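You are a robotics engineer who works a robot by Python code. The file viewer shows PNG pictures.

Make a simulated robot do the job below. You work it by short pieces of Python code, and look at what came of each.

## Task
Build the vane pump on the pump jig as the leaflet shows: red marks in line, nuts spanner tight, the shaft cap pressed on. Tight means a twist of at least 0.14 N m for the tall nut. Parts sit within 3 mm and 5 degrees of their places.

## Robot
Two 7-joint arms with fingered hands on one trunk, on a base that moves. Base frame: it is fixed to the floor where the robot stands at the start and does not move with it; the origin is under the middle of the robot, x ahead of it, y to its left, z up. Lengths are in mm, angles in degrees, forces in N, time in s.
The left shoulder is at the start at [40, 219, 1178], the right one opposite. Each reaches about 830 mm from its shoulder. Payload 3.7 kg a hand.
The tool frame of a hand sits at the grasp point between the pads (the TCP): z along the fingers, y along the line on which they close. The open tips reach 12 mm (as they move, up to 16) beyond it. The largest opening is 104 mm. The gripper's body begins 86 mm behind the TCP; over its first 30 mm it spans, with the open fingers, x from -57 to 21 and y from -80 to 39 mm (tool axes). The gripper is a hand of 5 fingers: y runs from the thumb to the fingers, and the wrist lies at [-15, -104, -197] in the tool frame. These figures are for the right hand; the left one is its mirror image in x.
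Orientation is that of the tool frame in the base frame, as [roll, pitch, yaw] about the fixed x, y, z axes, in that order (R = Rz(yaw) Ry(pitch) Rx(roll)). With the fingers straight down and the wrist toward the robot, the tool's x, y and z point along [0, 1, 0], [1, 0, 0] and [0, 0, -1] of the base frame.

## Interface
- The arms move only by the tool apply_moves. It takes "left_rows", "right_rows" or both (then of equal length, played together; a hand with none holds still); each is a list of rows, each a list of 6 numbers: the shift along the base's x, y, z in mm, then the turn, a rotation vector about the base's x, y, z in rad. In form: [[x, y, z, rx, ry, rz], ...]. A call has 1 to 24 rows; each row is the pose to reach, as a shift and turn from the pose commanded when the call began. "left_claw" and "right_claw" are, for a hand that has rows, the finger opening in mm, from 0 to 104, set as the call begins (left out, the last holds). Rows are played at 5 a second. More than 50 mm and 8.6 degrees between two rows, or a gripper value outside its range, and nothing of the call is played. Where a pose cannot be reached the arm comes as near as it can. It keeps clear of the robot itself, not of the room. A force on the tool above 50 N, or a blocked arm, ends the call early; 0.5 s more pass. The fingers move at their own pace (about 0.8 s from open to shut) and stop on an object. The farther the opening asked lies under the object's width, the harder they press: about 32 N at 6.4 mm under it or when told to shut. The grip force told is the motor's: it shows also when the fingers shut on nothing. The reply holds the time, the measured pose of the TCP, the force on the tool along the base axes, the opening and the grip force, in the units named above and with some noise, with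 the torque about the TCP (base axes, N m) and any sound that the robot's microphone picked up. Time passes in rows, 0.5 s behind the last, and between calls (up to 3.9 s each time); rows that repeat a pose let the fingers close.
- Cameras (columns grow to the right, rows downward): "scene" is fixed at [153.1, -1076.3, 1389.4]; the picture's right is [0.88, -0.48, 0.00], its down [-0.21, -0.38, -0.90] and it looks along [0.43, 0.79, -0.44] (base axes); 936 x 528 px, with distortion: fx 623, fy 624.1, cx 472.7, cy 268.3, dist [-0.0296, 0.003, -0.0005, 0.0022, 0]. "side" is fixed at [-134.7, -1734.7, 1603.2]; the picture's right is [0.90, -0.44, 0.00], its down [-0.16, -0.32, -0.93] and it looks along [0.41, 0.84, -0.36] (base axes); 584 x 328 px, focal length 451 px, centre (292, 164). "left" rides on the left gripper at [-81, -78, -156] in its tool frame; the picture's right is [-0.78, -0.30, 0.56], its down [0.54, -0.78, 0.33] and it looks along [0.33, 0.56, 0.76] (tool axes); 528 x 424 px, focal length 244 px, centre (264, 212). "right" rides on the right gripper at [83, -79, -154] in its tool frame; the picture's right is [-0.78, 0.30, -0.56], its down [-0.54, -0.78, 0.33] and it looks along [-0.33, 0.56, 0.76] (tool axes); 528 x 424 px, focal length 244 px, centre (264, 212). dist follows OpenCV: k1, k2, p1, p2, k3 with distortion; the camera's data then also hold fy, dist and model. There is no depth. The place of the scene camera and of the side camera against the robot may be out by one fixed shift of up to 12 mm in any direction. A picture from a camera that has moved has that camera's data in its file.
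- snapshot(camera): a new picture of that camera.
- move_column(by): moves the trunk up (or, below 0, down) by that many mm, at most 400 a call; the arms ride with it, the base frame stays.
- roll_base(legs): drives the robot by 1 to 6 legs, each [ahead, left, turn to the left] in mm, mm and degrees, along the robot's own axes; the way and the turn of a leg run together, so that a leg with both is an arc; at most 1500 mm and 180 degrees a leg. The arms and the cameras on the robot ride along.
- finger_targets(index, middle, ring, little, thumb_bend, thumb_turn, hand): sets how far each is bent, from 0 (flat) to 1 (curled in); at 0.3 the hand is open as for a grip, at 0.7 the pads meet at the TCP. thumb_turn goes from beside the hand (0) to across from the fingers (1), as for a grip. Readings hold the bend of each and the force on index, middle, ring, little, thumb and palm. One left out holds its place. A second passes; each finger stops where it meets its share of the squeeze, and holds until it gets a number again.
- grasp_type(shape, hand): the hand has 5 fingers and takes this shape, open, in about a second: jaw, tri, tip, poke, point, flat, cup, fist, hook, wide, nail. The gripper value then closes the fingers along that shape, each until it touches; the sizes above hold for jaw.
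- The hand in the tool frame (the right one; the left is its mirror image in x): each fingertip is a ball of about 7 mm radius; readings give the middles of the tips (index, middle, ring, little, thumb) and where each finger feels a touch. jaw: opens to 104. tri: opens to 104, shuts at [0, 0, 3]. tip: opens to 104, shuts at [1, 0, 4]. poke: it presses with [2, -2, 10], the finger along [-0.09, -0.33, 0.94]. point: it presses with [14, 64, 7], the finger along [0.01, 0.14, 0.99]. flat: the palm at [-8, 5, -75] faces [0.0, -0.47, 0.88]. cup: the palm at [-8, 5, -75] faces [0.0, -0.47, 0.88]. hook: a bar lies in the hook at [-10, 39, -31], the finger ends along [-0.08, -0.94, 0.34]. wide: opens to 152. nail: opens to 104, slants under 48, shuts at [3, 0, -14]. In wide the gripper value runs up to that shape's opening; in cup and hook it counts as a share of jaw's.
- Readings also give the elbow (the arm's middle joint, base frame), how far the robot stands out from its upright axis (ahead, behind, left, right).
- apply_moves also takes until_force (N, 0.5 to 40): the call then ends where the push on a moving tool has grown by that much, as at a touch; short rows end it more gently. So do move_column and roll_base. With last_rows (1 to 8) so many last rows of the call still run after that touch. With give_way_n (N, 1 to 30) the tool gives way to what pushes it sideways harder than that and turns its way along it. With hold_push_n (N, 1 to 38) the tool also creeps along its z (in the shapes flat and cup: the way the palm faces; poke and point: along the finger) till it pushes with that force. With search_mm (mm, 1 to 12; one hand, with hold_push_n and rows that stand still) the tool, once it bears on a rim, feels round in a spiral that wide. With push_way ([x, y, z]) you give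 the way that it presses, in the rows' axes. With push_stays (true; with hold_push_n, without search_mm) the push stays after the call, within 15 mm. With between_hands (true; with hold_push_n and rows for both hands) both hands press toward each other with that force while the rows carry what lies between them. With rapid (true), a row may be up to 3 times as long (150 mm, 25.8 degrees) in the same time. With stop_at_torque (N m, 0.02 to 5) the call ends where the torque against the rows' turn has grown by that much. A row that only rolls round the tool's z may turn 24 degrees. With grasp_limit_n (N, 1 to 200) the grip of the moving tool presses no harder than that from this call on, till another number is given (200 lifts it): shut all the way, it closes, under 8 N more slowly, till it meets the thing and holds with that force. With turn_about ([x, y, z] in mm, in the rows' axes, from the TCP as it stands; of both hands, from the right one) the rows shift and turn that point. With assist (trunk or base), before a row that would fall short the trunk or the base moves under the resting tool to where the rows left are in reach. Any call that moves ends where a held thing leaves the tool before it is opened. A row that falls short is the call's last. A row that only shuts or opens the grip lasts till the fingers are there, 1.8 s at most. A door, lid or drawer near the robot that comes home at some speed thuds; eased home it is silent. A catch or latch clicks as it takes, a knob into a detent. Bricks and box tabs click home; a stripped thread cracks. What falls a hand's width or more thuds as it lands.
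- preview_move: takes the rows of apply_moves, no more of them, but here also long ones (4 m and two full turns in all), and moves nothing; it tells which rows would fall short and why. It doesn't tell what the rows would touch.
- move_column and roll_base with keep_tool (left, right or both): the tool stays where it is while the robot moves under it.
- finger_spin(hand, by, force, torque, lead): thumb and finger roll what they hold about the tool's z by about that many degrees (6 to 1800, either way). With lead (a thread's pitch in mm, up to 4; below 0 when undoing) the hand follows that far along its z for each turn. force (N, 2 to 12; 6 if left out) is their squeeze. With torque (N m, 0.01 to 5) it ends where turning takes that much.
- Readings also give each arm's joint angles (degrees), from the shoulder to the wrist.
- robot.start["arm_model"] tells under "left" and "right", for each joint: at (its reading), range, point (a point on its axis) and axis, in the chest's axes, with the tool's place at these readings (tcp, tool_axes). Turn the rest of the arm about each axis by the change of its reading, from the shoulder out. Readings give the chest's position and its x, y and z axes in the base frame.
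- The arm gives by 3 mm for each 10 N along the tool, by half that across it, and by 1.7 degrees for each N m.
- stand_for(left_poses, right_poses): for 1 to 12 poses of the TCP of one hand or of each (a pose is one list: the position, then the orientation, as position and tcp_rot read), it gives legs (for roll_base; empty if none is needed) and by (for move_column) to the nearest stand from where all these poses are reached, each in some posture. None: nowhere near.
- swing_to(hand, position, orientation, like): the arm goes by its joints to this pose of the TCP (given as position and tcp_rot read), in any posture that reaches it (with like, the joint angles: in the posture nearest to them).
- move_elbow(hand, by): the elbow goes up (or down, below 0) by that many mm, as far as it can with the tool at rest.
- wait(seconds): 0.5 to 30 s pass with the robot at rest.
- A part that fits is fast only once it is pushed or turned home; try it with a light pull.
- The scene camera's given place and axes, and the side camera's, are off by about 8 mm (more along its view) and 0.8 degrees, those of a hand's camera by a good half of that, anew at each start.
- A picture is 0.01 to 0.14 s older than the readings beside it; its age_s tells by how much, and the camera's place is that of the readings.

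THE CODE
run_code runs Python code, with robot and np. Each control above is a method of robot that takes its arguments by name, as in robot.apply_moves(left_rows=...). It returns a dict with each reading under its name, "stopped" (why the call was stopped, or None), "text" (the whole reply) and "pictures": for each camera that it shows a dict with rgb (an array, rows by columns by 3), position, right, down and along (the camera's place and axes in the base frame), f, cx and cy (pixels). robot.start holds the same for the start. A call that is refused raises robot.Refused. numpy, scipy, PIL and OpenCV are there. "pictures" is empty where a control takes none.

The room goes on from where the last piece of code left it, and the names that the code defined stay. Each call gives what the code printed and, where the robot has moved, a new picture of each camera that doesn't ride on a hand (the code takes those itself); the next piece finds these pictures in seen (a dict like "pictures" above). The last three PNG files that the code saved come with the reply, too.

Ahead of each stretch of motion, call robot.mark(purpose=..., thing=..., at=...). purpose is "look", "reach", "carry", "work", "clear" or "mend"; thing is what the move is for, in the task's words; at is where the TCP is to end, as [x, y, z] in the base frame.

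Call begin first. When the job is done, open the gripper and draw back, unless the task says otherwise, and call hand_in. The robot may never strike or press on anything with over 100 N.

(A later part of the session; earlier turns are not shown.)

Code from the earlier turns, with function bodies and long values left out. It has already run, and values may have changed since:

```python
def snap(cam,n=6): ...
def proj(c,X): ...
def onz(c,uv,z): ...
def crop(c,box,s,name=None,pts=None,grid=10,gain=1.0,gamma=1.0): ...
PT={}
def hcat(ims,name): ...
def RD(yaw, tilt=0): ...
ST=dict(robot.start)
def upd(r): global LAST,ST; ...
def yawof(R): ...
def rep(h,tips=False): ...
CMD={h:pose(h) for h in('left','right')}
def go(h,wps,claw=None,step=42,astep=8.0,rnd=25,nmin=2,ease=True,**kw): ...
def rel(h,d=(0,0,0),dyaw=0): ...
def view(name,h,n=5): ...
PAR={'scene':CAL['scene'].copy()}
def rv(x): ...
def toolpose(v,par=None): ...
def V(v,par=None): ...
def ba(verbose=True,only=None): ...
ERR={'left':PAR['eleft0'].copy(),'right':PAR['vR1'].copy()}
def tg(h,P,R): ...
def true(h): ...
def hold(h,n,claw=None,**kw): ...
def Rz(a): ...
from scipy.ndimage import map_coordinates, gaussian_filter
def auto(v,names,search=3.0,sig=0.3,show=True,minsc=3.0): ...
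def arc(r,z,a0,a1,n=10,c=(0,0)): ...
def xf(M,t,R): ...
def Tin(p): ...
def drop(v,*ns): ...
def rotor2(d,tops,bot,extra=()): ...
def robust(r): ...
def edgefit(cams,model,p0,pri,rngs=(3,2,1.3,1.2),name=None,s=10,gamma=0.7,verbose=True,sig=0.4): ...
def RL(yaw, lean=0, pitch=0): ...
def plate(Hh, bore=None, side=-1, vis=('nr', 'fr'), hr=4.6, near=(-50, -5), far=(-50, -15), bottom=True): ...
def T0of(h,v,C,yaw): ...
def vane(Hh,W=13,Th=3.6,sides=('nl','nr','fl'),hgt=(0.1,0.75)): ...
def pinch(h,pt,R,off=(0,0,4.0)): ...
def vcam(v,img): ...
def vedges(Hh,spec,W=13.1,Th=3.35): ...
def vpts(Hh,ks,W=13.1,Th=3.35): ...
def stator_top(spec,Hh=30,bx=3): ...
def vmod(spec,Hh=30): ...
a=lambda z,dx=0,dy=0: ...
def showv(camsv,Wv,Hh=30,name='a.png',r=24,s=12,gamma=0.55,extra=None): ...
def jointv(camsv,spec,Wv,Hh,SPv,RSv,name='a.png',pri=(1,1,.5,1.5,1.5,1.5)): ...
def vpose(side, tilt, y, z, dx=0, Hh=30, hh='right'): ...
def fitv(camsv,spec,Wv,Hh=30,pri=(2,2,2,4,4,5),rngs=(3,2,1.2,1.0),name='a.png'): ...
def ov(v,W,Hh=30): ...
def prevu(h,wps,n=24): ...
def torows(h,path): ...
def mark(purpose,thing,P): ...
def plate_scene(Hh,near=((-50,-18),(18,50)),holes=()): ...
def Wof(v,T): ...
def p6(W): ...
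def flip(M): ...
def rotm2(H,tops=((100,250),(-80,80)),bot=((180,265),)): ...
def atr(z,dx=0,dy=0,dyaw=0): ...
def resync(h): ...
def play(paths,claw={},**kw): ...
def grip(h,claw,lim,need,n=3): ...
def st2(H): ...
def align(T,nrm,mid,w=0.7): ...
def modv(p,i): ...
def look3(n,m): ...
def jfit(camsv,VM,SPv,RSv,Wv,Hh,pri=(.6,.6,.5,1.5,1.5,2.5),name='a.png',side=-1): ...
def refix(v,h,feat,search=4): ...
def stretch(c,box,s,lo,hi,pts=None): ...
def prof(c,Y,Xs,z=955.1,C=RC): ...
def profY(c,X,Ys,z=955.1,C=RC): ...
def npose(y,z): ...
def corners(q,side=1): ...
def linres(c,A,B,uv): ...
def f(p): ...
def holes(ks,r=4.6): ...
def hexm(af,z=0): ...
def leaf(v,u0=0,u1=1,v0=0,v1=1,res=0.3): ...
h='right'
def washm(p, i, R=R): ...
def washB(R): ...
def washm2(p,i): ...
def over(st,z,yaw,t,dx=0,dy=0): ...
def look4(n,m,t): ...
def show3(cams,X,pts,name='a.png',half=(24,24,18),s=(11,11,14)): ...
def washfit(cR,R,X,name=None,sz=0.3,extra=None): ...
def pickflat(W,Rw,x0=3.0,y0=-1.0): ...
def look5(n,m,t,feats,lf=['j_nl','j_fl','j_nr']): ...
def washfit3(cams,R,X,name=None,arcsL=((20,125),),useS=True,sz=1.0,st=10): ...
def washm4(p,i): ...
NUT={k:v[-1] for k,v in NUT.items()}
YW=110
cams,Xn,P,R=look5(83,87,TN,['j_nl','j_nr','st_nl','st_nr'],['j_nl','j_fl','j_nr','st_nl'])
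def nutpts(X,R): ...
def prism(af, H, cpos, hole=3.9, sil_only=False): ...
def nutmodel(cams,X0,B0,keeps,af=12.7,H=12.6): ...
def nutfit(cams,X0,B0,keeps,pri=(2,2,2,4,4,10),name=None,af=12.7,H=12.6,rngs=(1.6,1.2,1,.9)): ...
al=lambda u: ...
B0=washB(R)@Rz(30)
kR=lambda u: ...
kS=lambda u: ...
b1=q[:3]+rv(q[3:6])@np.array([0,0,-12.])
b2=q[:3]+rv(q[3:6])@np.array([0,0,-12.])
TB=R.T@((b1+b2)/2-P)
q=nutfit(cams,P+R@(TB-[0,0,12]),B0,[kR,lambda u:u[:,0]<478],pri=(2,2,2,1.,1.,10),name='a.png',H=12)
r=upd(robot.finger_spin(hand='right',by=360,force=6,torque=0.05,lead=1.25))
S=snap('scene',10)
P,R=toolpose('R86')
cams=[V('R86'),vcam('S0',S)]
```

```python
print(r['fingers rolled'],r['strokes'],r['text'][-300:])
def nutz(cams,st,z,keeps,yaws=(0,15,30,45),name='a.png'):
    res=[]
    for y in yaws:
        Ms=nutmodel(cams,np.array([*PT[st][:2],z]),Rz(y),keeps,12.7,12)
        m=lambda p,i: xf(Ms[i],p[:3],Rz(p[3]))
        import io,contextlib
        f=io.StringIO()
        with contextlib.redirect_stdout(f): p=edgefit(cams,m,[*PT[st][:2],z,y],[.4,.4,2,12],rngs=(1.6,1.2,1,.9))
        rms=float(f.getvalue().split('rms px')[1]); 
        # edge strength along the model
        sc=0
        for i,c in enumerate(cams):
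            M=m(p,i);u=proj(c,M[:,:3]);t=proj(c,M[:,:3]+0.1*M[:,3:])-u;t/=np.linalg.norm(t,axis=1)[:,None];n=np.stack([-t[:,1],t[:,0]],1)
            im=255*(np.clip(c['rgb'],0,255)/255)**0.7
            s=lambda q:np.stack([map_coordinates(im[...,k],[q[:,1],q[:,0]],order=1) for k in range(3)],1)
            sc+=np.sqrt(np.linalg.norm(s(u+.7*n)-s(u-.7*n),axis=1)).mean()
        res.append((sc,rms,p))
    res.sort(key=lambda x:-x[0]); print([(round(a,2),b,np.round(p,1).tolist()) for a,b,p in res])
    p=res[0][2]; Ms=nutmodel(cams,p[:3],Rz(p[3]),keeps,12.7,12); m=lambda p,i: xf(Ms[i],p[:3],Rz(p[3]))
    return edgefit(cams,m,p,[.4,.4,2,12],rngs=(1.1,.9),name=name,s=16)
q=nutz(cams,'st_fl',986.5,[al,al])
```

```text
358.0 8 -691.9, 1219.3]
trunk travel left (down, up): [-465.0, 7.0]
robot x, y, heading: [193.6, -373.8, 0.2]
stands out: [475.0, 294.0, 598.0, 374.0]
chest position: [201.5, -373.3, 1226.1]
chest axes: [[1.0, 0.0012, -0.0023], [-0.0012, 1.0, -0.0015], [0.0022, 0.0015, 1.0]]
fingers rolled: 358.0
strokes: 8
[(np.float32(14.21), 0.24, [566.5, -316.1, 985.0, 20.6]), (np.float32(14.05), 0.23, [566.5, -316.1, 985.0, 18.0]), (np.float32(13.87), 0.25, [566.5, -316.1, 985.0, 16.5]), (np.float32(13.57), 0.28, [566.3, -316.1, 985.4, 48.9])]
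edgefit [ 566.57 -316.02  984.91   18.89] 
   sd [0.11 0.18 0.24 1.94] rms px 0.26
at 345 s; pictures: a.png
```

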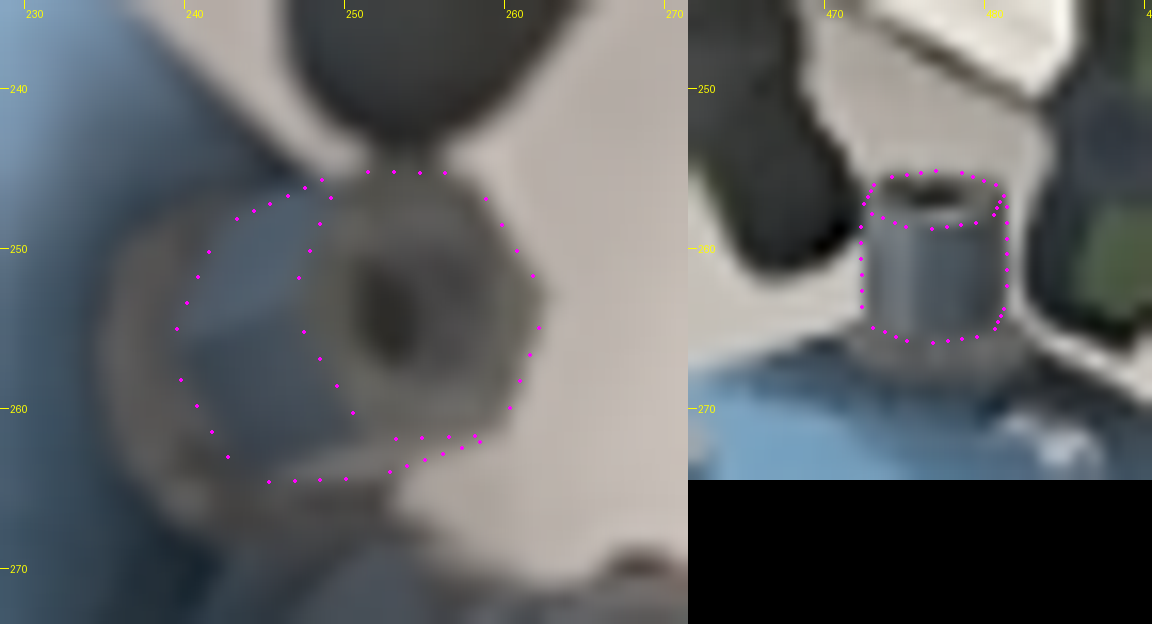

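```python
r=upd(robot.finger_spin(hand='right',by=900,force=6,torque=0.05,lead=1.25)); rep(h,True); print(r['text'][-300:])
resync(h)
view('R87','right',8); S=snap('scene',10); auto('R87',['j_nl','j_nr','st_nl','st_nr'],3,minsc=5.5,show=False); ba(False); print(PAR['vR87']); P,R=toolpose('R87'); print(P)
cams=[V('R87'),vcam('S0',S)]
q=nutz(cams,'st_fl',983,[al,al])
```

```text
right t 401.3 P [ 568.1 -315.   980.9] yaw 71.9 z [-0.01 -0.   -1.  ] F [-0.2, -0.2, -0.1] T [-0.01, 0.01, -0.01] w 15.5 ff [0.0, 0.1, 0.0, 0.1, 0.1, 0.1] q [96.1, 23.5, -106.1, 115.4, 72.1, -41.2, 29.2] stop the twist at the wrist rose to the torque asked for
  tips [[0.7, 11.2, 3.4], [-8.3, -1.9, -59.9], [-25.0, -3.4, -66.6], [-36.7, -6.2, -70.8], [-3.5, -15.2, 1.0]] bend [0.67, 1.0, 1.0, 1.0, 0.64, 1.0]
bot x, y, heading: [193.6, -373.8, 0.2]
stands out: [438.0, 294.0, 598.0, 392.0]
chest position: [201.4, -373.4, 1226.1]
chest axes: [[1.0, 0.0012, -0.0021], [-0.0012, 1.0, -0.0014], [0.0021, 0.0014, 1.0]]
fingers rolled: 881.0
strokes: 21
stopped: the twist at the wrist rose to the torque asked for
[-1.33 -2.11 -1.15 -0.51  0.46 -1.05]
[ 567.77 -314.96  980.54]
[(np.float32(10.66), 0.26, [566.7, -316.1, 982.4, 41.8]), (np.float32(10.46), 0.25, [566.6, -316.2, 982.5, -11.1]), (np.float32(9.98), 0.28, [566.7, -316.0, 982.6, 34.2]), (np.float32(9.7), 0.25, [566.7, -316.5, 982.8, 24.2])]
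edgefit [ 566.83 -315.96  982.16   41.85] 
   sd [0.17 0.14 0.26 2.4 ] rms px 0.25
at 401 s; pictures: scene, side, a.png
```

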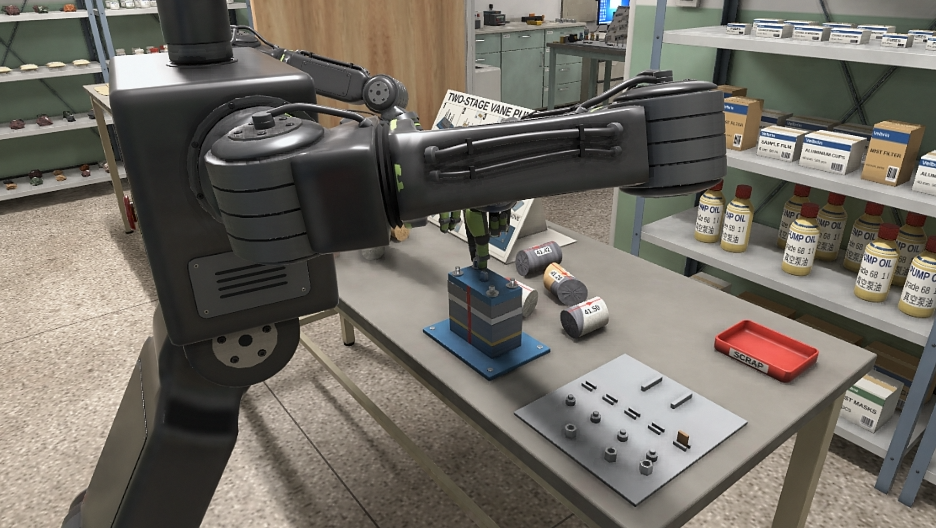

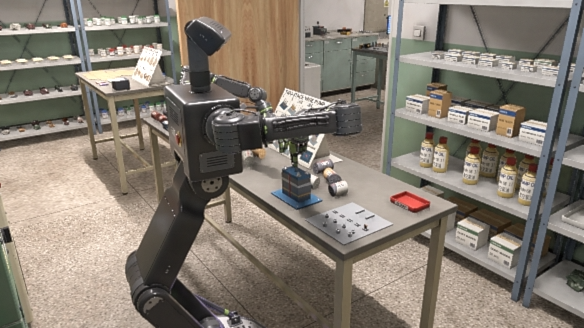

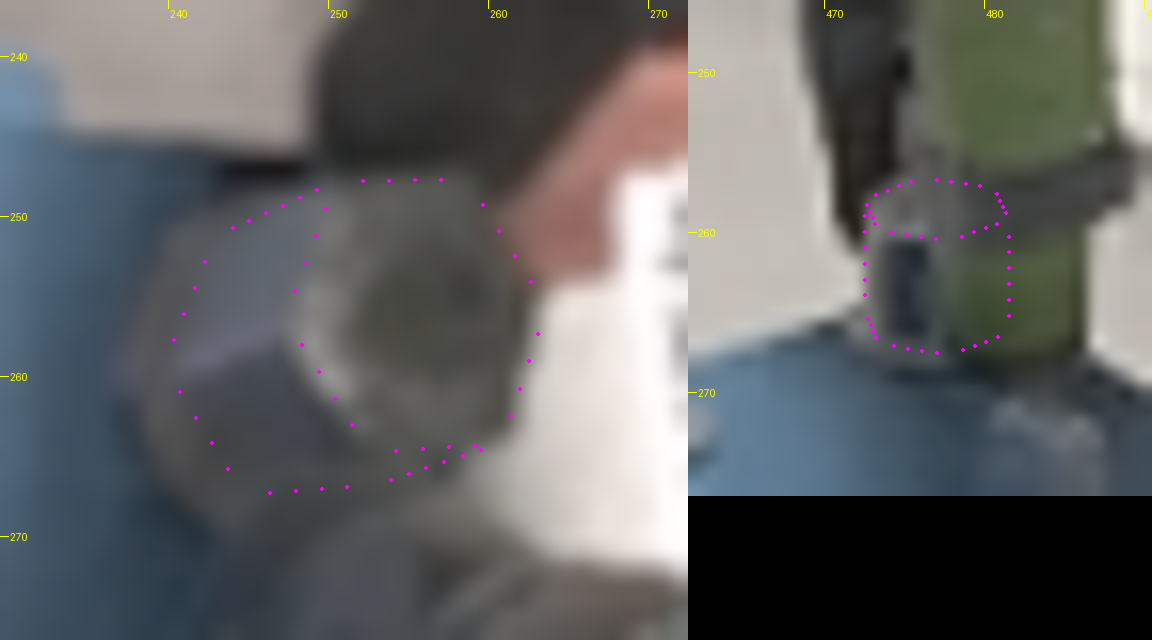

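```python
ERR[h]=PAR['vR87'].copy()
def leave_nut():
    mark('clear','nut',rel(h,(0,0,36)))
    hold(h,1,claw=25,grasp_limit_n=10); rep(h)
    go(h,[rel(h,(0,0,34))],step=18,ease=False)
def tonut(n,YN,vn,feats):
    N=NUT[n]; RN=RD(YN); ERR[h]=np.array([-0.6,-1.7,-1.6,-.4,.55,-.85])
    mark('reach','nut',pinch(h,(N[0],N[1],877.5),RN,(0.6,0,0)))
    y0=yawof(CMD[h][1]); P0=CMD[h][0]
    wps=[tg(h,(0.5*P0[0]+0.5*N[0],-480,1018),y0+0.55*(YN-y0)),pinch(h,(N[0],N[1]+6,945),RN,(0.6,0,0)),pinch(h,(N[0],N[1],900),RN,(0.6,0,0))]
    r=prevu(h,wps); assert 'every row is in reach' in r['text']
    go(h,wps,step=40); rep(h,True)
    view(vn,'right',8); auto(vn,feats,4,minsc=4.5); ba(False); print(PAR['v'+vn]); ERR[h]=PAR['v'+vn].copy()
    return N,RN
leave_nut()
N,RN=tonut('nut2',NUT['nut2'][3]+60,'R88',['nut2','nut3','nut4','j_nr','j_nl'])
c=V('R88'); view('L90','left',10); PAR['vL90']=PAR['vL87'].copy()
hcat([crop(c,(130,170,330,370),4,grid=20,gamma=0.8,pts=proj(c,xf(hexm(12.7),N[:3],Rz(N[3]))[:,:3])),crop(V('L90'),(245,25,335,135),7,grid=20,gamma=0.8)],'a.png')
```

```text
right t 402.2 P [ 568.2 -314.9  980.8] yaw 71.9 z [-0.01 -0.   -1.  ] F [-0.4, 0.0, 0.0] T [0.01, 0.0, -0.01] w 23.3 ff [0.1, 0.0, 0.1, 0.1, 0.0, 0.0] q [96.1, 23.4, -106.1, 115.4, 72.2, -41.2, 29.2] stop None
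10 rows: every row is in reach
right fingertips at the last pose, as now bent (base frame): [[535.0, -585.0, 896.0], [547.0, -606.0, 947.0], [563.0, -606.0, 955.0], [574.0, -605.0, 962.0], [541.0, -623.0, 897.0]]
right t 405.6 P [ 537.2 -604.7  899.5] yaw 99.4 z [ 0.01 -0.   -1.  ] F [-0.2, -0.7, 0.6] T [-0.02, -0.01, 0.03] w 23.9 ff [0.1, 0.0, 0.0, 0.0, 0.0, 0.1] q [82.5, 70.2, -106.7, 113.2, 115.3, -51.8, -73.1] stop None
  tips [[-0.1, 19.4, 3.9], [-9.1, -4.3, -47.8], [-24.9, -6.5, -54.9], [-36.8, -7.9, -61.9], [-0.1, -19.1, 3.2]] bend [0.6, 0.93, 0.95, 0.96, 0.6, 1.0]
[-2.22 -3.69 -2.13 -0.5   0.23 -1.15]
at 406 s; pictures: scene, side, f.png, a.png
```

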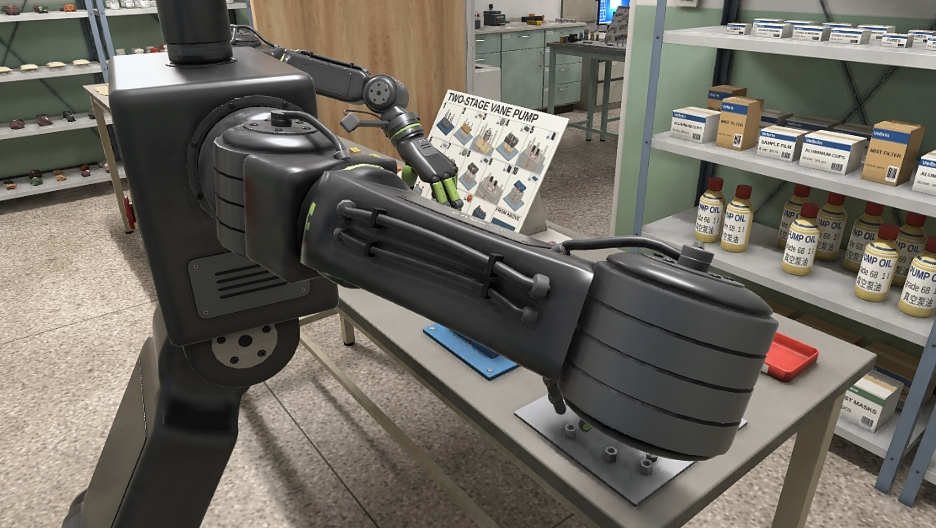

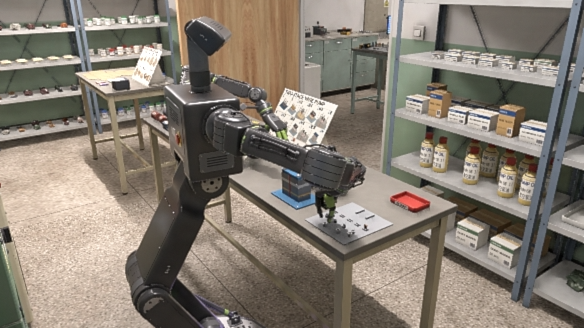

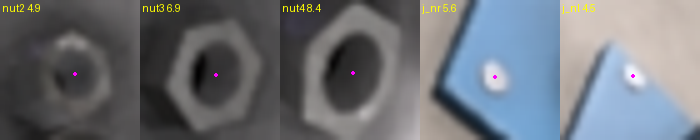

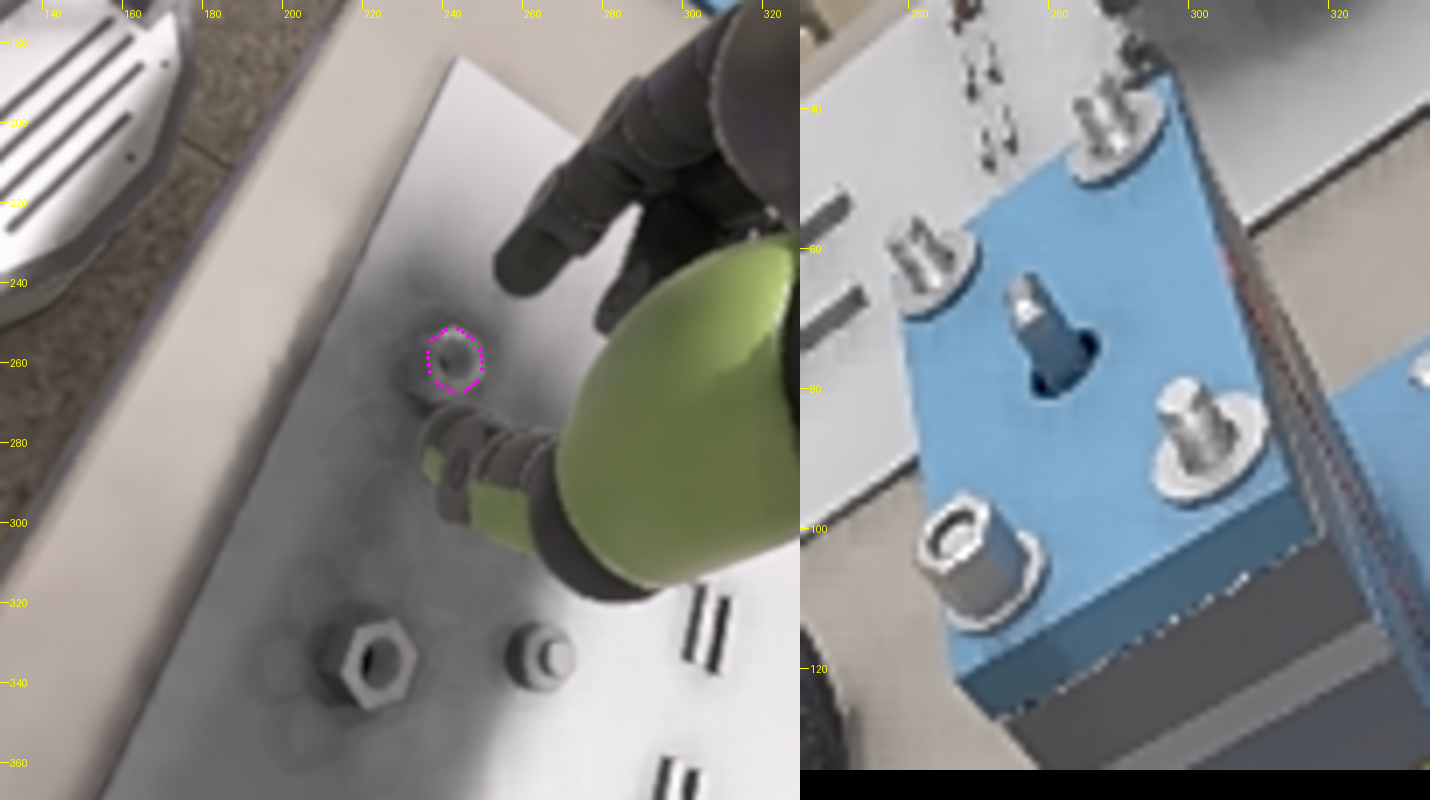

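```python
def picknut(N,RN,st):
    go(h,[pinch(h,(N[0],N[1],878.0),RN,(0.6,0,0))],step=12,until_force=4); rep(h)
    ok=grip(h,0,8,6)
    assert ok and 8<ST['right_width']<15
    mark('carry','nut',(PT[st][0],PT[st][1],986))
    go(h,[rel(h,(0,0,24))],step=12,ease=False); rep(h,True)
    assert ST['right_finger forces'][4]>4
def carrynut(st,YW):
    TB=np.array([0.9,0.1,11.0]); ERR[h]=np.array([-1.3,-1.7,-1.4,-.5,.45,-.95])
    P0=CMD[h][0]; y0=yawof(CMD[h][1]); d=(PT[st][:2]-P0[:2]); 
    wps=[tg(h,(P0[0]+0.1*d[0],P0[1]+min(0.2*d[1],-540-P0[1] if P0[1]<-555 else 15),965),y0+0.25*(YW-y0)),tg(h,(P0[0]+0.6*d[0],-480,1020),y0+0.7*(YW-y0)),over(st,1012,YW,TB,0,-18),over(st,987.5,YW,TB)]
    r=prevu(h,wps); assert 'every row is in reach' in r['text']
    go(h,wps,step=38); rep(h,True); return TB
def looknut(n,m,st,TB,feats,lf=['j_nl','j_fl','j_nr']):
    cams,Xb,P,R=look5(n,m,TB,feats,lf); print(Xb,PT[st])
    B0=washB(R)@Rz(30); Xt=Xb+[0,0,12]; us=proj(cams[2],Xt)[0]
    kS=lambda u:(u[:,0]<us[0]+0.8)
    q=nutfit([cams[0],cams[2]],Xt,B0,[kR,kS],pri=(2,2,2,2.,2.,10),name='b.png',H=12); b=q[:3]+rv(q[3:6])@np.array([0,0,-12.]); print('bottom',b,'in tool',R.T@(b-P))
    show3(cams,Xb,np.vstack([arc(3.2,0,0,315,8)[:,:3]+PT[st]]))
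    return R.T@(b-P)
picknut(N,RN,'st_nr'); YW=112
TB=carrynut('st_nr',YW)
TB2=looknut(89,91,'st_nr',TB,['j_nl','j_nr'])
```

```text
right t 407.5 P [ 540.4 -603.9  878.2] yaw 99.7 z [ 0.  0. -1.] F [0.7, 0.8, 0.0] T [0.01, -0.01, -0.02] w 23.9 ff [0.0, 0.0, 0.0, 0.0, 0.1, 0.0] q [79.5, 67.9, -107.0, 110.5, 115.3, -49.8, -75.1] stop None
right t 409.0 P [ 539.1 -601.   878.4] yaw 99.7 z [ 0.  0. -1.] F [-0.3, -0.2, -0.1] T [-0.02, -0.04, 0.02] w 10.0 ff [7.4, 0.1, 0.0, 0.1, 7.4, 0.1] q [79.5, 67.8, -107.0, 110.5, 115.2, -49.7, -74.9] stop None
  tips [[2.1, 10.1, 3.7], [-8.6, -3.6, -52.5], [-25.1, -7.3, -59.9], [-35.8, -8.3, -65.6], [-0.2, -12.5, 2.4]] bend [0.67, 0.96, 0.98, 0.99, 0.65, 1.0]
right t 409.8 P [ 538.9 -600.7  902.8] yaw 99.7 z [ 0.  0. -1.] F [-0.9, -0.3, -0.5] T [0.04, 0.01, 0.01] w 9.6 ff [7.3, 0.0, 0.1, 0.0, 7.3, 0.1] q [81.8, 69.4, -105.3, 112.9, 115.4, -52.6, -72.4] stop None
  tips [[2.1, 10.1, 3.7], [-8.1, -3.6, -57.8], [-24.6, -6.0, -65.2], [-36.1, -6.5, -69.3], [0.6, -12.7, 3.2]] bend [0.67, 1.0, 1.0, 1.0, 0.65, 1.0]
8 rows: every row is in reach
right fingertips at the last pose, as now bent (base frame): [[537.0, -395.0, 994.0], [552.0, -403.0, 1056.0], [568.0, -400.0, 1064.0], [578.0, -396.0, 1069.0], [547.0, -416.0, 995.0]]
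right t 412.1 P [ 542.  -403.1 1000. ] yaw 111.9 z [ 0.01 -0.   -1.  ] F [0.4, 0.6, 0.6] T [0.0, 0.01, -0.01] w 9.3 ff [7.3, 0.0, 0.0, 0.0, 7.3, 0.0] q [95.6, 37.1, -101.4, 113.5, 116.8, -52.5, -46.8] stop None
  tips [[2.1, 10.1, 3.7], [-9.1, -1.5, -59.0], [-24.6, -3.6, -65.8], [-36.9, -5.7, -70.8], [2.4, -12.6, 3.2]] bend [0.67, 1.0, 1.0, 1.0, 0.65, 1.0]
[-2.41 -1.63 -0.57 -0.53  0.08 -1.08] [-1.93  0.74  2.33 -0.12  0.12  0.14]
[ 540.88 -403.29  988.33] [ 541.93 -403.36  980.71]
edgefit [ 540.36 -403.48  998.28   -1.53    2.62   -2.02] 
   sd [0.25 0.65 0.39 1.62 0.94 3.02] rms px 0.18
bottom [ 539.8  -403.79  986.3 ] in tool [ 2.1   0.04 13.02]
at 412 s; pictures: scene, side, f.png, b.png, a.png
```

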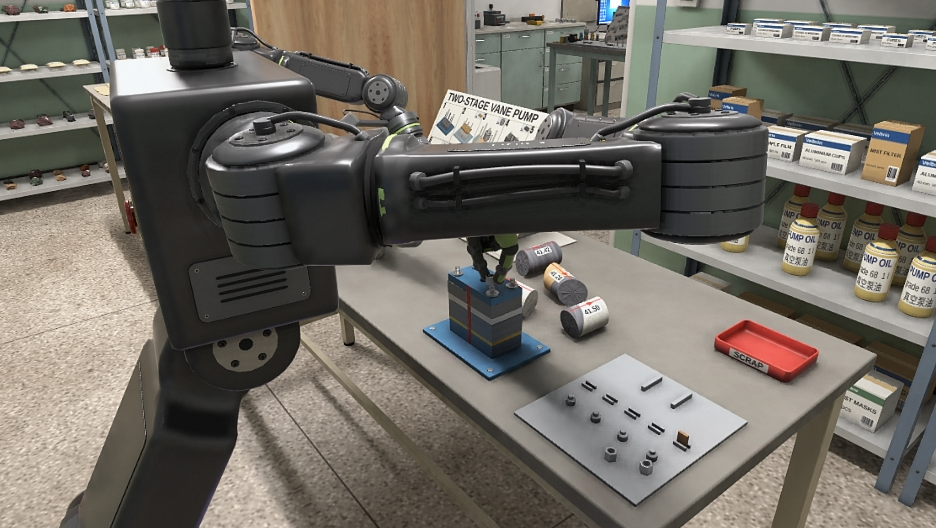

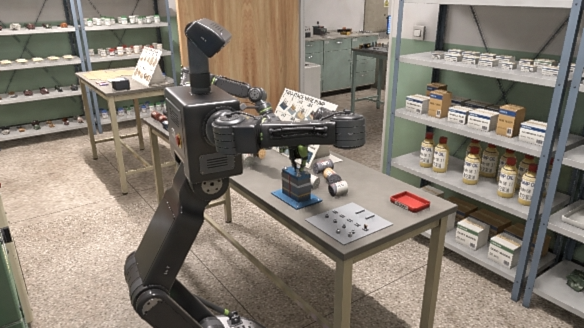

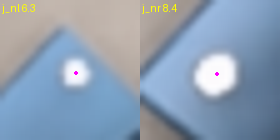

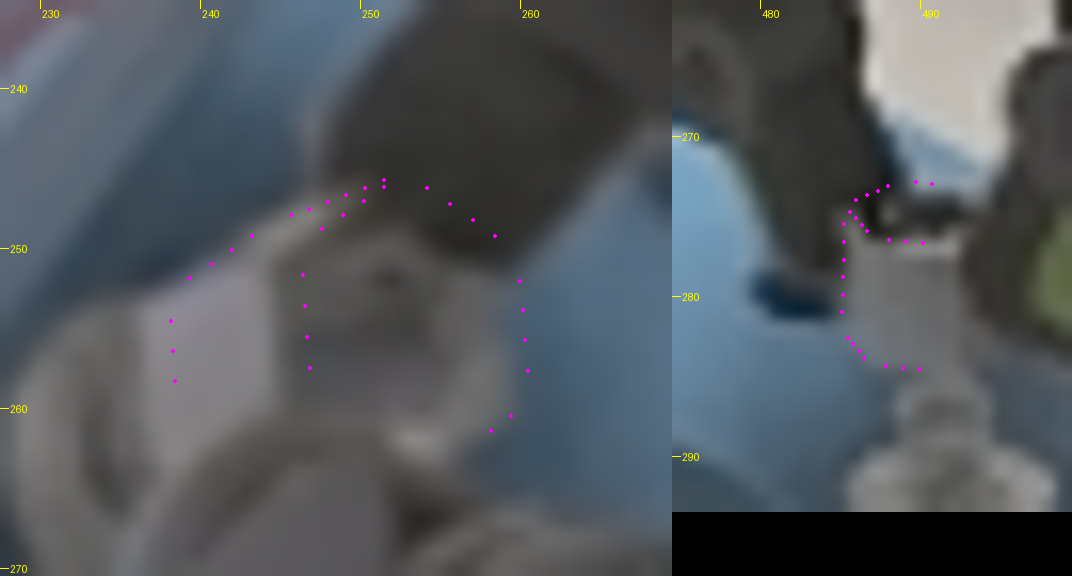

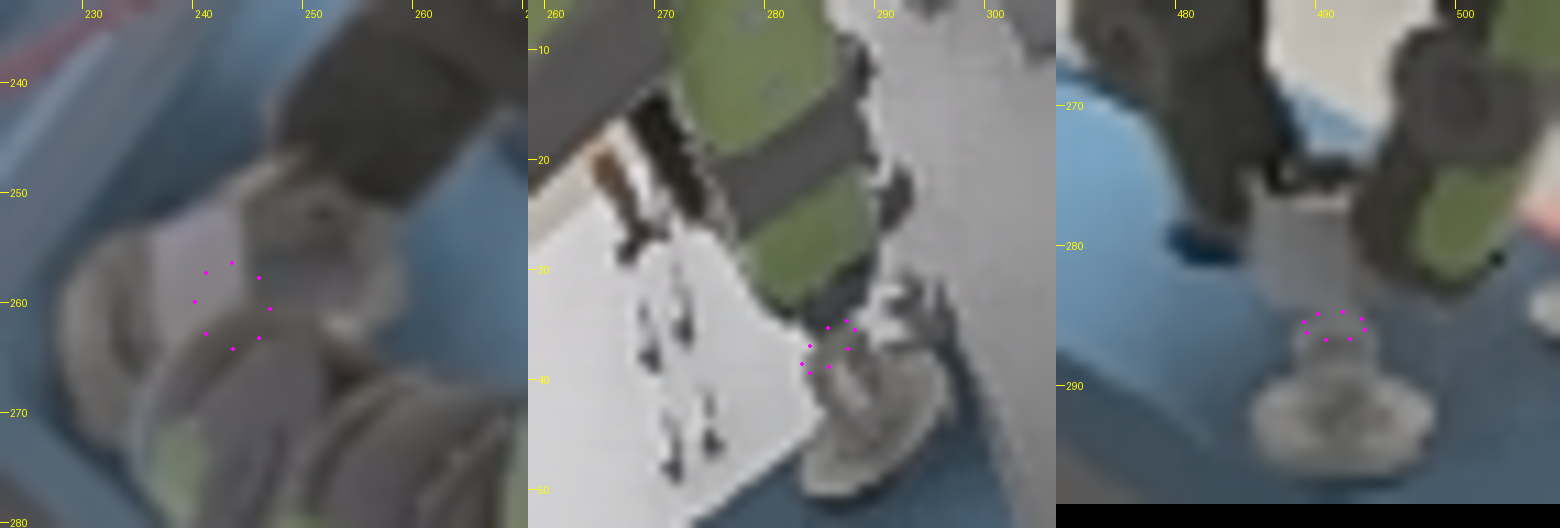

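```python
S=snap('scene',12); cams=[V('R89'),vcam('S0',S)]; P,R=toolpose('R89'); B0=washB(R)@Rz(30)
X0=onz(cams[0],(251.7,255.5),998.6); print(X0,R.T@(X0-P))
kS=lambda u:u[:,0]<492
kR2=lambda u:(u[:,1]<260)|((u[:,0]>255)&(u[:,1]<262))
q=nutfit(cams,X0,B0,[kR2,kS],pri=(2,2,2,4.,4.,10),name='b.png',H=12,rngs=(1.3,1.1,1,.9)); b=q[:3]+rv(q[3:6])@np.array([0,0,-12.]); print('bottom',b,'in tool',R.T@(b-P))
hcat([stretch(cams[0],(228,236,268,276),16,30,140),stretch(cams[1],(476,266,504,298),20,20,170)],'a.png')
```

```text
[ 539.62 -405.41  998.6 ] [ 2.8  -1.43  0.72]
edgefit [ 539.63 -405.52  999.08   -1.5     3.13    1.89] 
   sd [0.15 0.24 0.29 1.35 0.91 2.58] rms px 0.28
bottom [ 538.98 -405.84  987.1 ] in tool [ 3.62 -1.56 12.22]
at 412 s; pictures: b.png, a.png
```

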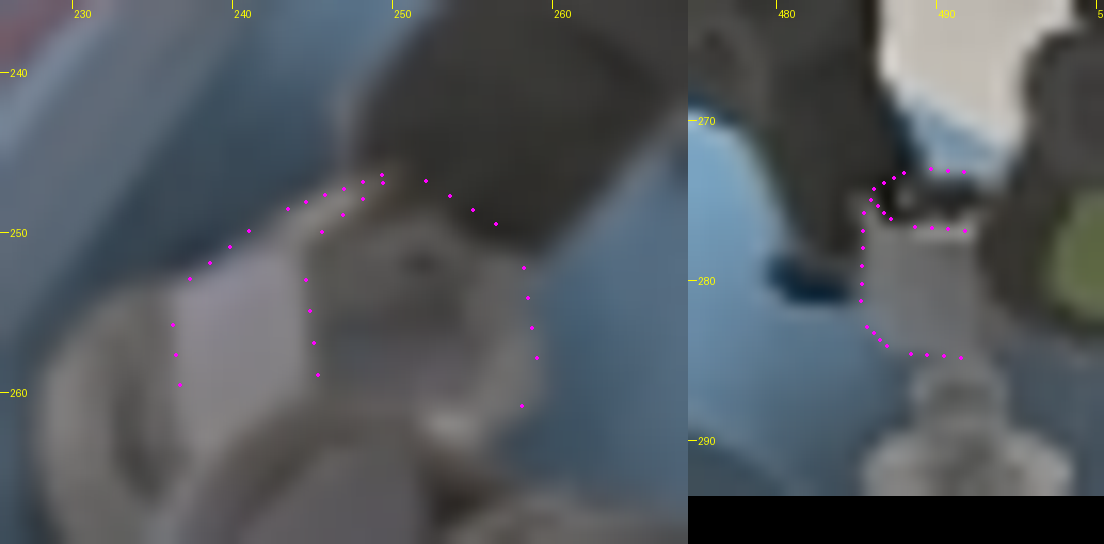

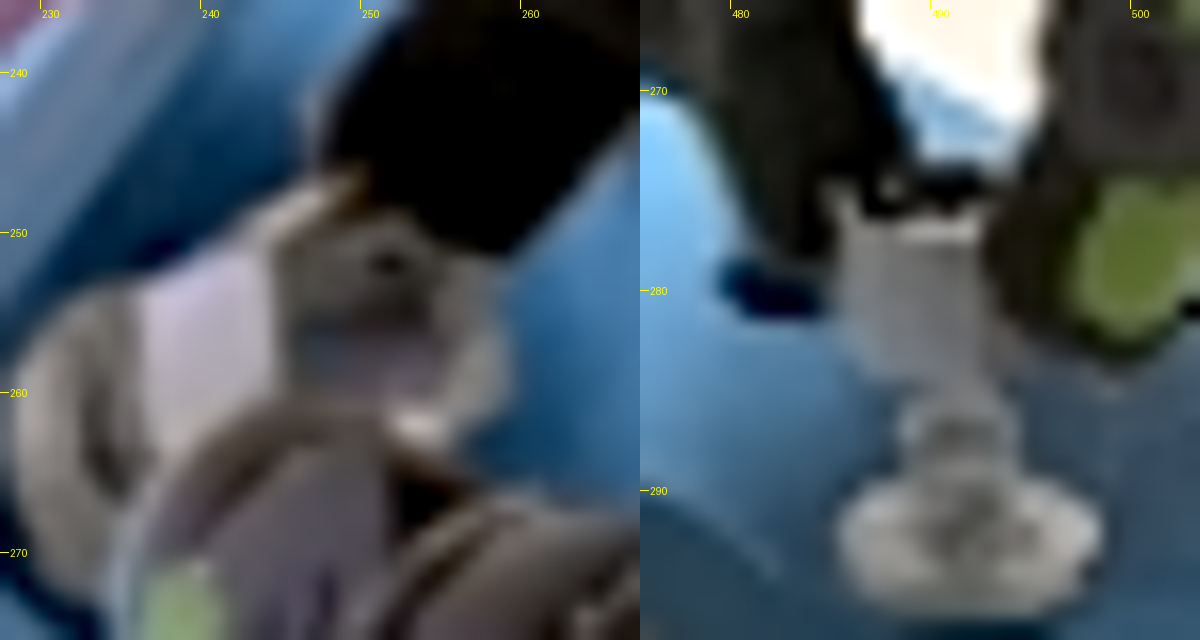

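```python
TB=R.T@((0.7*b+0.3*(q[:3]-[0,0,12]))-P); print(TB)
def setnut(st,YW,TB,n):
    go(h,[over(st,983.5,YW,TB),over(st,974.8,YW,TB)],step=2.8,rnd=0,until_force=2.2); rep(h,True); zb=(true(h)[0]+true(h)[1]@TB); print(zb)
    view('R%d'%n,'right',8); S=snap('scene',10); auto('R%d'%n,['j_nl','j_nr'],3,minsc=5.5,show=False); ba(False); print(PAR['vR%d'%n]); P,R=toolpose('R%d'%n); print(P+R@TB)
    view('Lx','left',6); PAR['vLx']=PAR['vL91'].copy()
    show3([V('R%d'%n),V('Lx'),vcam('S0',S)],PT[st],None,'b.png'); return zb[2]
setnut('st_nr',YW,TB,90)
```

```text
[ 3.4  -1.54 12.23]
ENDED EARLY stopped in row 7 (right hand): the force on the tool changed by as much as was asked; the commanded pose now lies on the row's line, as far along as the tool got
right t 414.2 P [ 545.6 -401.   987.6] yaw 111.9 z [ 0.01 -0.   -1.  ] F [-1.9, -0.8, 0.2] T [0.02, 0.03, -0.01] w 10.3 ff [7.9, 0.1, 0.0, 0.0, 7.7, 0.1] q [93.8, 36.3, -101.8, 112.2, 115.7, -51.8, -47.6] stop stopped in row 7 (right hand): the force on the tool changed by as much as was asked; the commanded pose now lies on the row's line, as far along as the tool got
  tips [[2.1, 10.1, 3.7], [-9.1, -1.5, -59.0], [-24.6, -3.6, -65.8], [-36.9, -5.7, -70.8], [1.4, -13.6, 2.3]] bend [0.67, 1.0, 1.0, 1.0, 0.65, 1.0]
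[ 541.93 -403.36  975.52]
[-1.96 -1.5  -0.69 -0.6  -0.25 -1.2 ]
[ 542.44 -403.24  975.38]
at 414 s; pictures: scene, side, b.png
```

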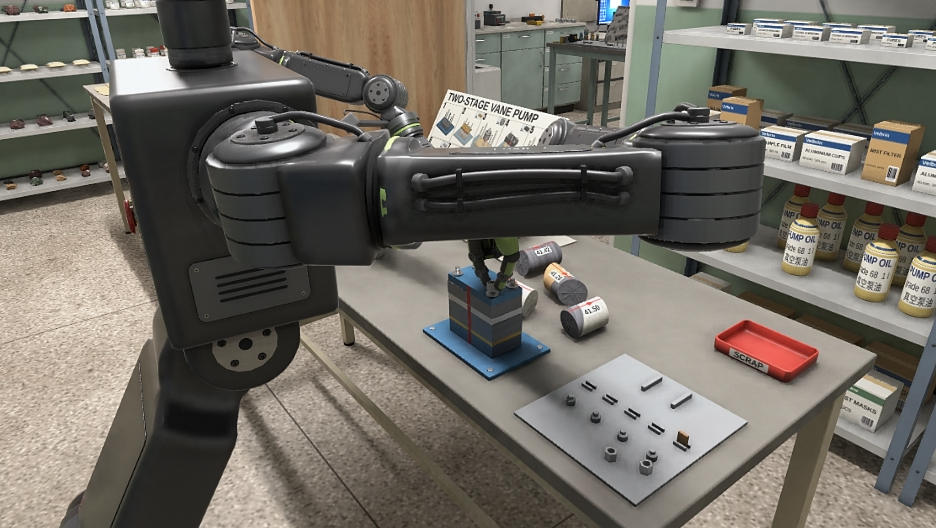

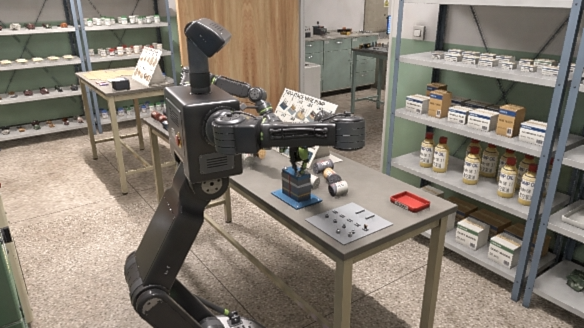

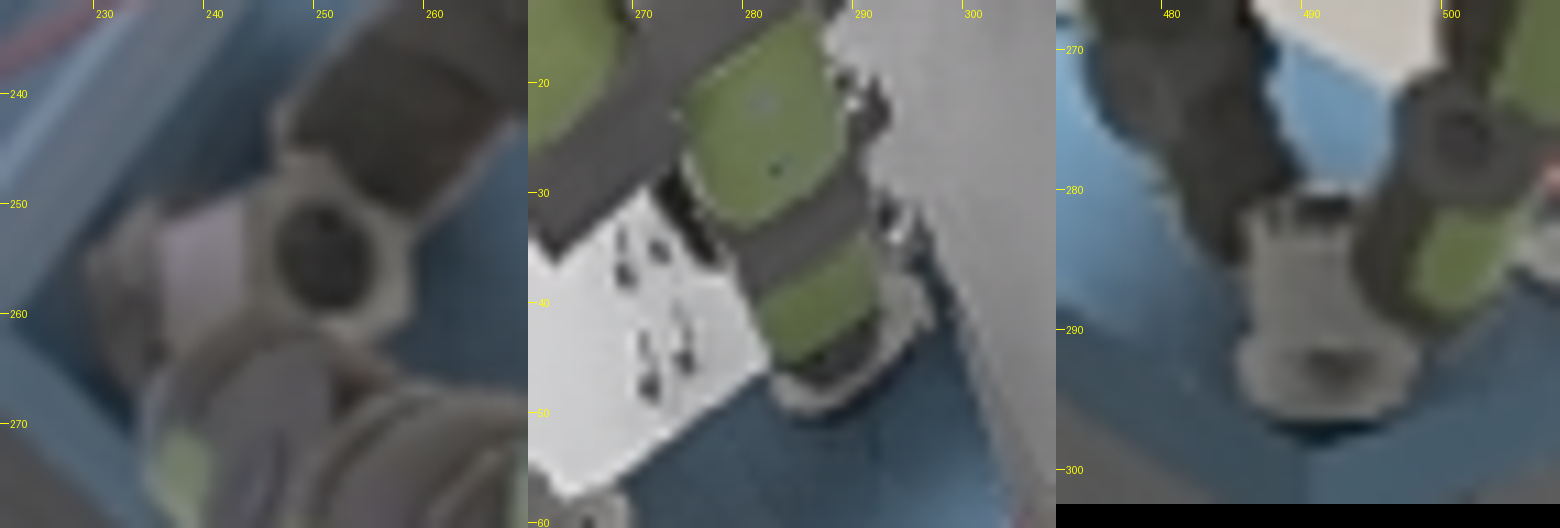

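```python
def spinnut(st,YW,TB,first=135):
    mark('work','nut',over(st,970.5,YW,np.array([0.6,0,11.5])))
    hold(h,4,hold_push_n=2.5); rep(h); print(true(h)[0]+true(h)[1]@TB)
    if np.linalg.norm(TB[:2]-[0.6,0])>1.5:
        r=upd(robot.finger_spin(hand='right',by=first,force=6,torque=0.05,lead=1.25)); rep(h,True); print(r['fingers rolled'],r['strokes'],r['stopped'])
        if r['stopped']: resync(h); return r
        CMD[h]=(CMD[h][0]-[0,0,1.25*r['fingers rolled']/360],CMD[h][1])
        z=true(h)[0][2]
        go(h,[pinch(h,(*PT[st][:2],min(z,986)),RD(YW),(0.6,0,0))],nmin=1,ease=False); rep(h)
    r=upd(robot.finger_spin(hand='right',by=1500,force=6,torque=0.05,lead=1.25)); rep(h,True); print(r['fingers rolled'],r['strokes'],r['stopped']); resync(h)
    return r
ERR[h]=PAR['vR90'].copy()
r=spinnut('st_nr',YW,TB)
view('R91','right',8); S=snap('scene',10); auto('R91',['j_nl','j_nr'],3,minsc=5.5,show=False); ba(False); print(PAR['vR91']); P,R=toolpose('R91'); print(P)
cams=[V('R91'),vcam('S0',S)]
q=nutz(cams,'st_nr',983,[al,al])
```

```text
right t 415.1 P [ 545.6 -400.9  987.3] yaw 111.8 z [ 0.01 -0.   -1.  ] F [-3.2, -0.5, 2.3] T [0.03, -0.01, -0.04] w 9.1 ff [7.9, 0.0, 0.0, 0.0, 7.7, 0.0] q [93.7, 36.3, -101.8, 112.2, 115.6, -51.7, -47.6] stop None
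[ 542.44 -403.24  975.15]
right t 424.0 P [ 545.5 -401.   986.5] yaw 111.9 z [ 0.01 -0.   -1.  ] F [0.2, 0.3, -0.6] T [0.0, 0.02, -0.02] w 17.3 ff [0.1, 0.0, 0.0, 0.0, 0.0, 0.0] q [93.6, 36.2, -101.9, 112.2, 115.4, -51.6, -47.5] stop None
  tips [[5.2, 14.2, 4.3], [-9.5, -3.3, -52.2], [-25.1, -5.9, -60.3], [-36.0, -6.8, -66.0], [-2.1, -16.6, 2.7]] bend [0.64, 0.96, 0.98, 0.99, 0.63, 1.0]
134.0 4 None
right t 425.2 P [ 543.1 -404.6  985.5] yaw 111.8 z [-0.  0. -1.] F [0.7, -0.3, 0.4] T [-0.01, 0.0, -0.03] w 18.0 ff [0.1, 0.0, 0.0, 0.0, 0.0, 0.1] q [93.3, 37.1, -101.8, 112.7, 115.7, -51.8, -47.9] stop None
right t 507.6 P [ 544.7 -402.6  981.6] yaw -12.0 z [-0.02  0.   -1.  ] F [-0.3, -0.2, -0.8] T [0.0, 0.0, 0.0] w 29.4 ff [0.0, 0.0, 0.2, 0.0, 0.0, 0.0] q [84.7, 17.7, -95.2, 131.8, 51.7, -109.0, 121.8] stop the twist at the wrist rose to the torque asked for
  tips [[-0.2, 21.7, 3.7], [-7.5, -3.6, -48.5], [-25.4, -7.0, -56.5], [-37.0, -8.6, -62.5], [0.4, -22.4, 3.1]] bend [0.59, 0.93, 0.95, 0.96, 0.58, 1.0]
1432.0 30 the twist at the wrist rose to the torque asked for
[-1.39 -1.63 -0.84 -0.65 -0.3  -1.14]
[ 544.53 -403.46  981.39]
[(np.float32(13.28), 0.26, [542.0, -403.7, 981.6, 60.2]), (np.float32(13.27), 0.24, [542.0, -403.7, 981.6, 5.1]), (np.float32(13.26), 0.25, [542.0, -403.7, 981.6, 5.7]), (np.float32(12.48), 0.23, [542.0, -403.6, 981.7, 14.2])]
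edgefit [ 542.02 -403.72  981.59   64.84] 
   sd [0.08 0.08 0.12 2.17] rms px 0.23
at 508 s; pictures: scene, side, a.png
```

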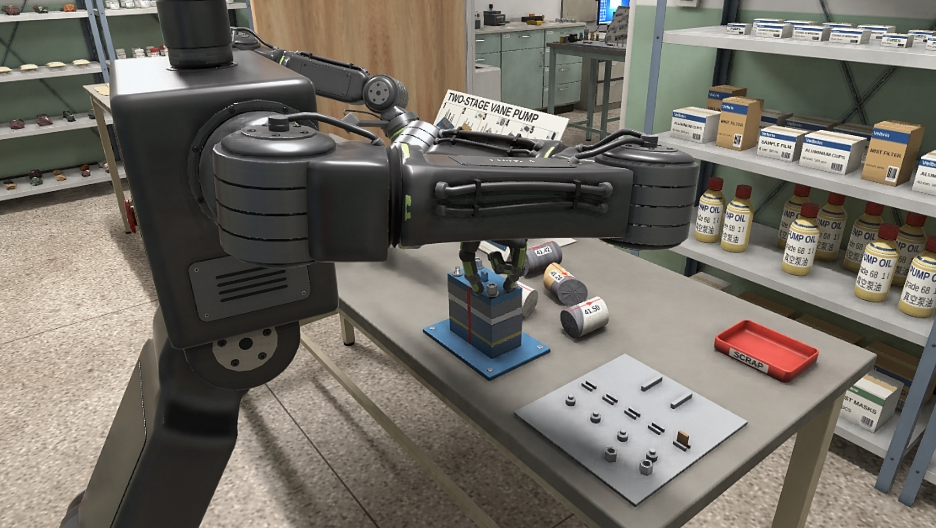

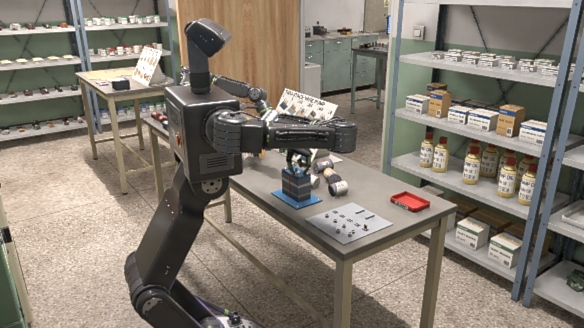

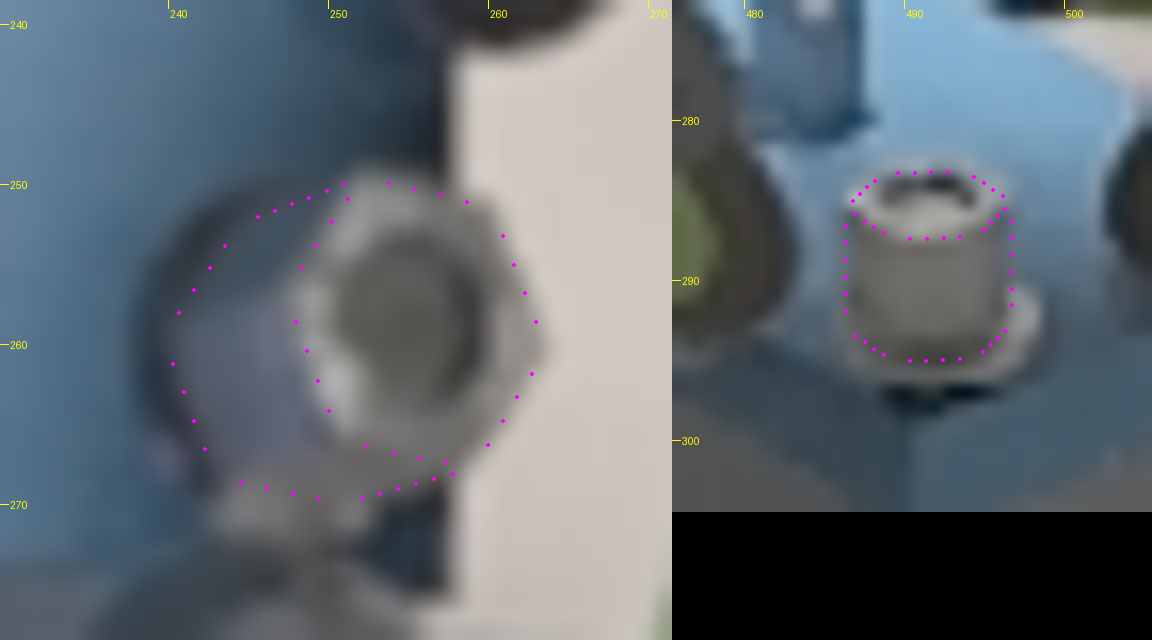

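```python
ERR[h]=PAR['vR91'].copy(); NUTY={'st_fl':41.9,'st_nr':q[3]%60}
mark('clear','nut',rel(h,(0,0,36)))
go(h,[rel(h,(0,0,34))],step=18,ease=False,claw=25,grasp_limit_n=10); rep(h)
N,RN=tonut('nut3',NUT['nut3'][3]+60,'R92',['nut3','nut4','j_nr','j_nl'])
c=V('R92'); view('L92','left',10); PAR['vL92']=PAR['vL91'].copy()
hcat([crop(c,(130,170,330,370),4,grid=20,gamma=0.8,pts=proj(c,xf(hexm(12.7),N[:3],Rz(N[3]))[:,:3])),crop(V('L92'),(245,25,335,135),7,grid=20,gamma=0.8)],'a.png')
```

```text
right t 508.5 P [ 545.7 -402.8 1015.5] yaw -12.0 z [-0.02  0.   -1.  ] F [0.8, 0.2, -0.2] T [-0.02, 0.0, 0.01] w 23.3 ff [0.0, 0.0, 0.0, 0.0, 0.0, 0.0] q [95.1, 17.3, -95.7, 132.5, 61.6, -105.2, 124.6] stop None
13 rows: every row is in reach
right fingertips at the last pose, as now bent (base frame): [[558.0, -646.0, 898.0], [561.0, -666.0, 950.0], [575.0, -674.0, 958.0], [585.0, -679.0, 964.0], [549.0, -672.0, 899.0]]
right t 512.3 P [ 554.9 -659.   900.9] yaw 71.2 z [ 0.02  0.02 -1.  ] F [0.0, -0.2, 0.1] T [-0.04, 0.02, 0.02] w 25.2 ff [0.1, 0.1, 0.0, 0.0, 0.0, 0.0] q [87.7, 81.8, -112.9, 115.2, 111.4, -39.2, -56.3] stop None
  tips [[-0.5, 19.1, 3.5], [-8.9, -4.3, -46.6], [-25.2, -6.8, -55.2], [-36.5, -7.7, -61.6], [0.2, -19.9, 3.3]] bend [0.61, 0.93, 0.95, 0.96, 0.61, 1.0]
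[-0.25 -0.35 -0.43  0.31 -0.72 -0.99]
at 512 s; pictures: scene, side, f.png, a.png
```

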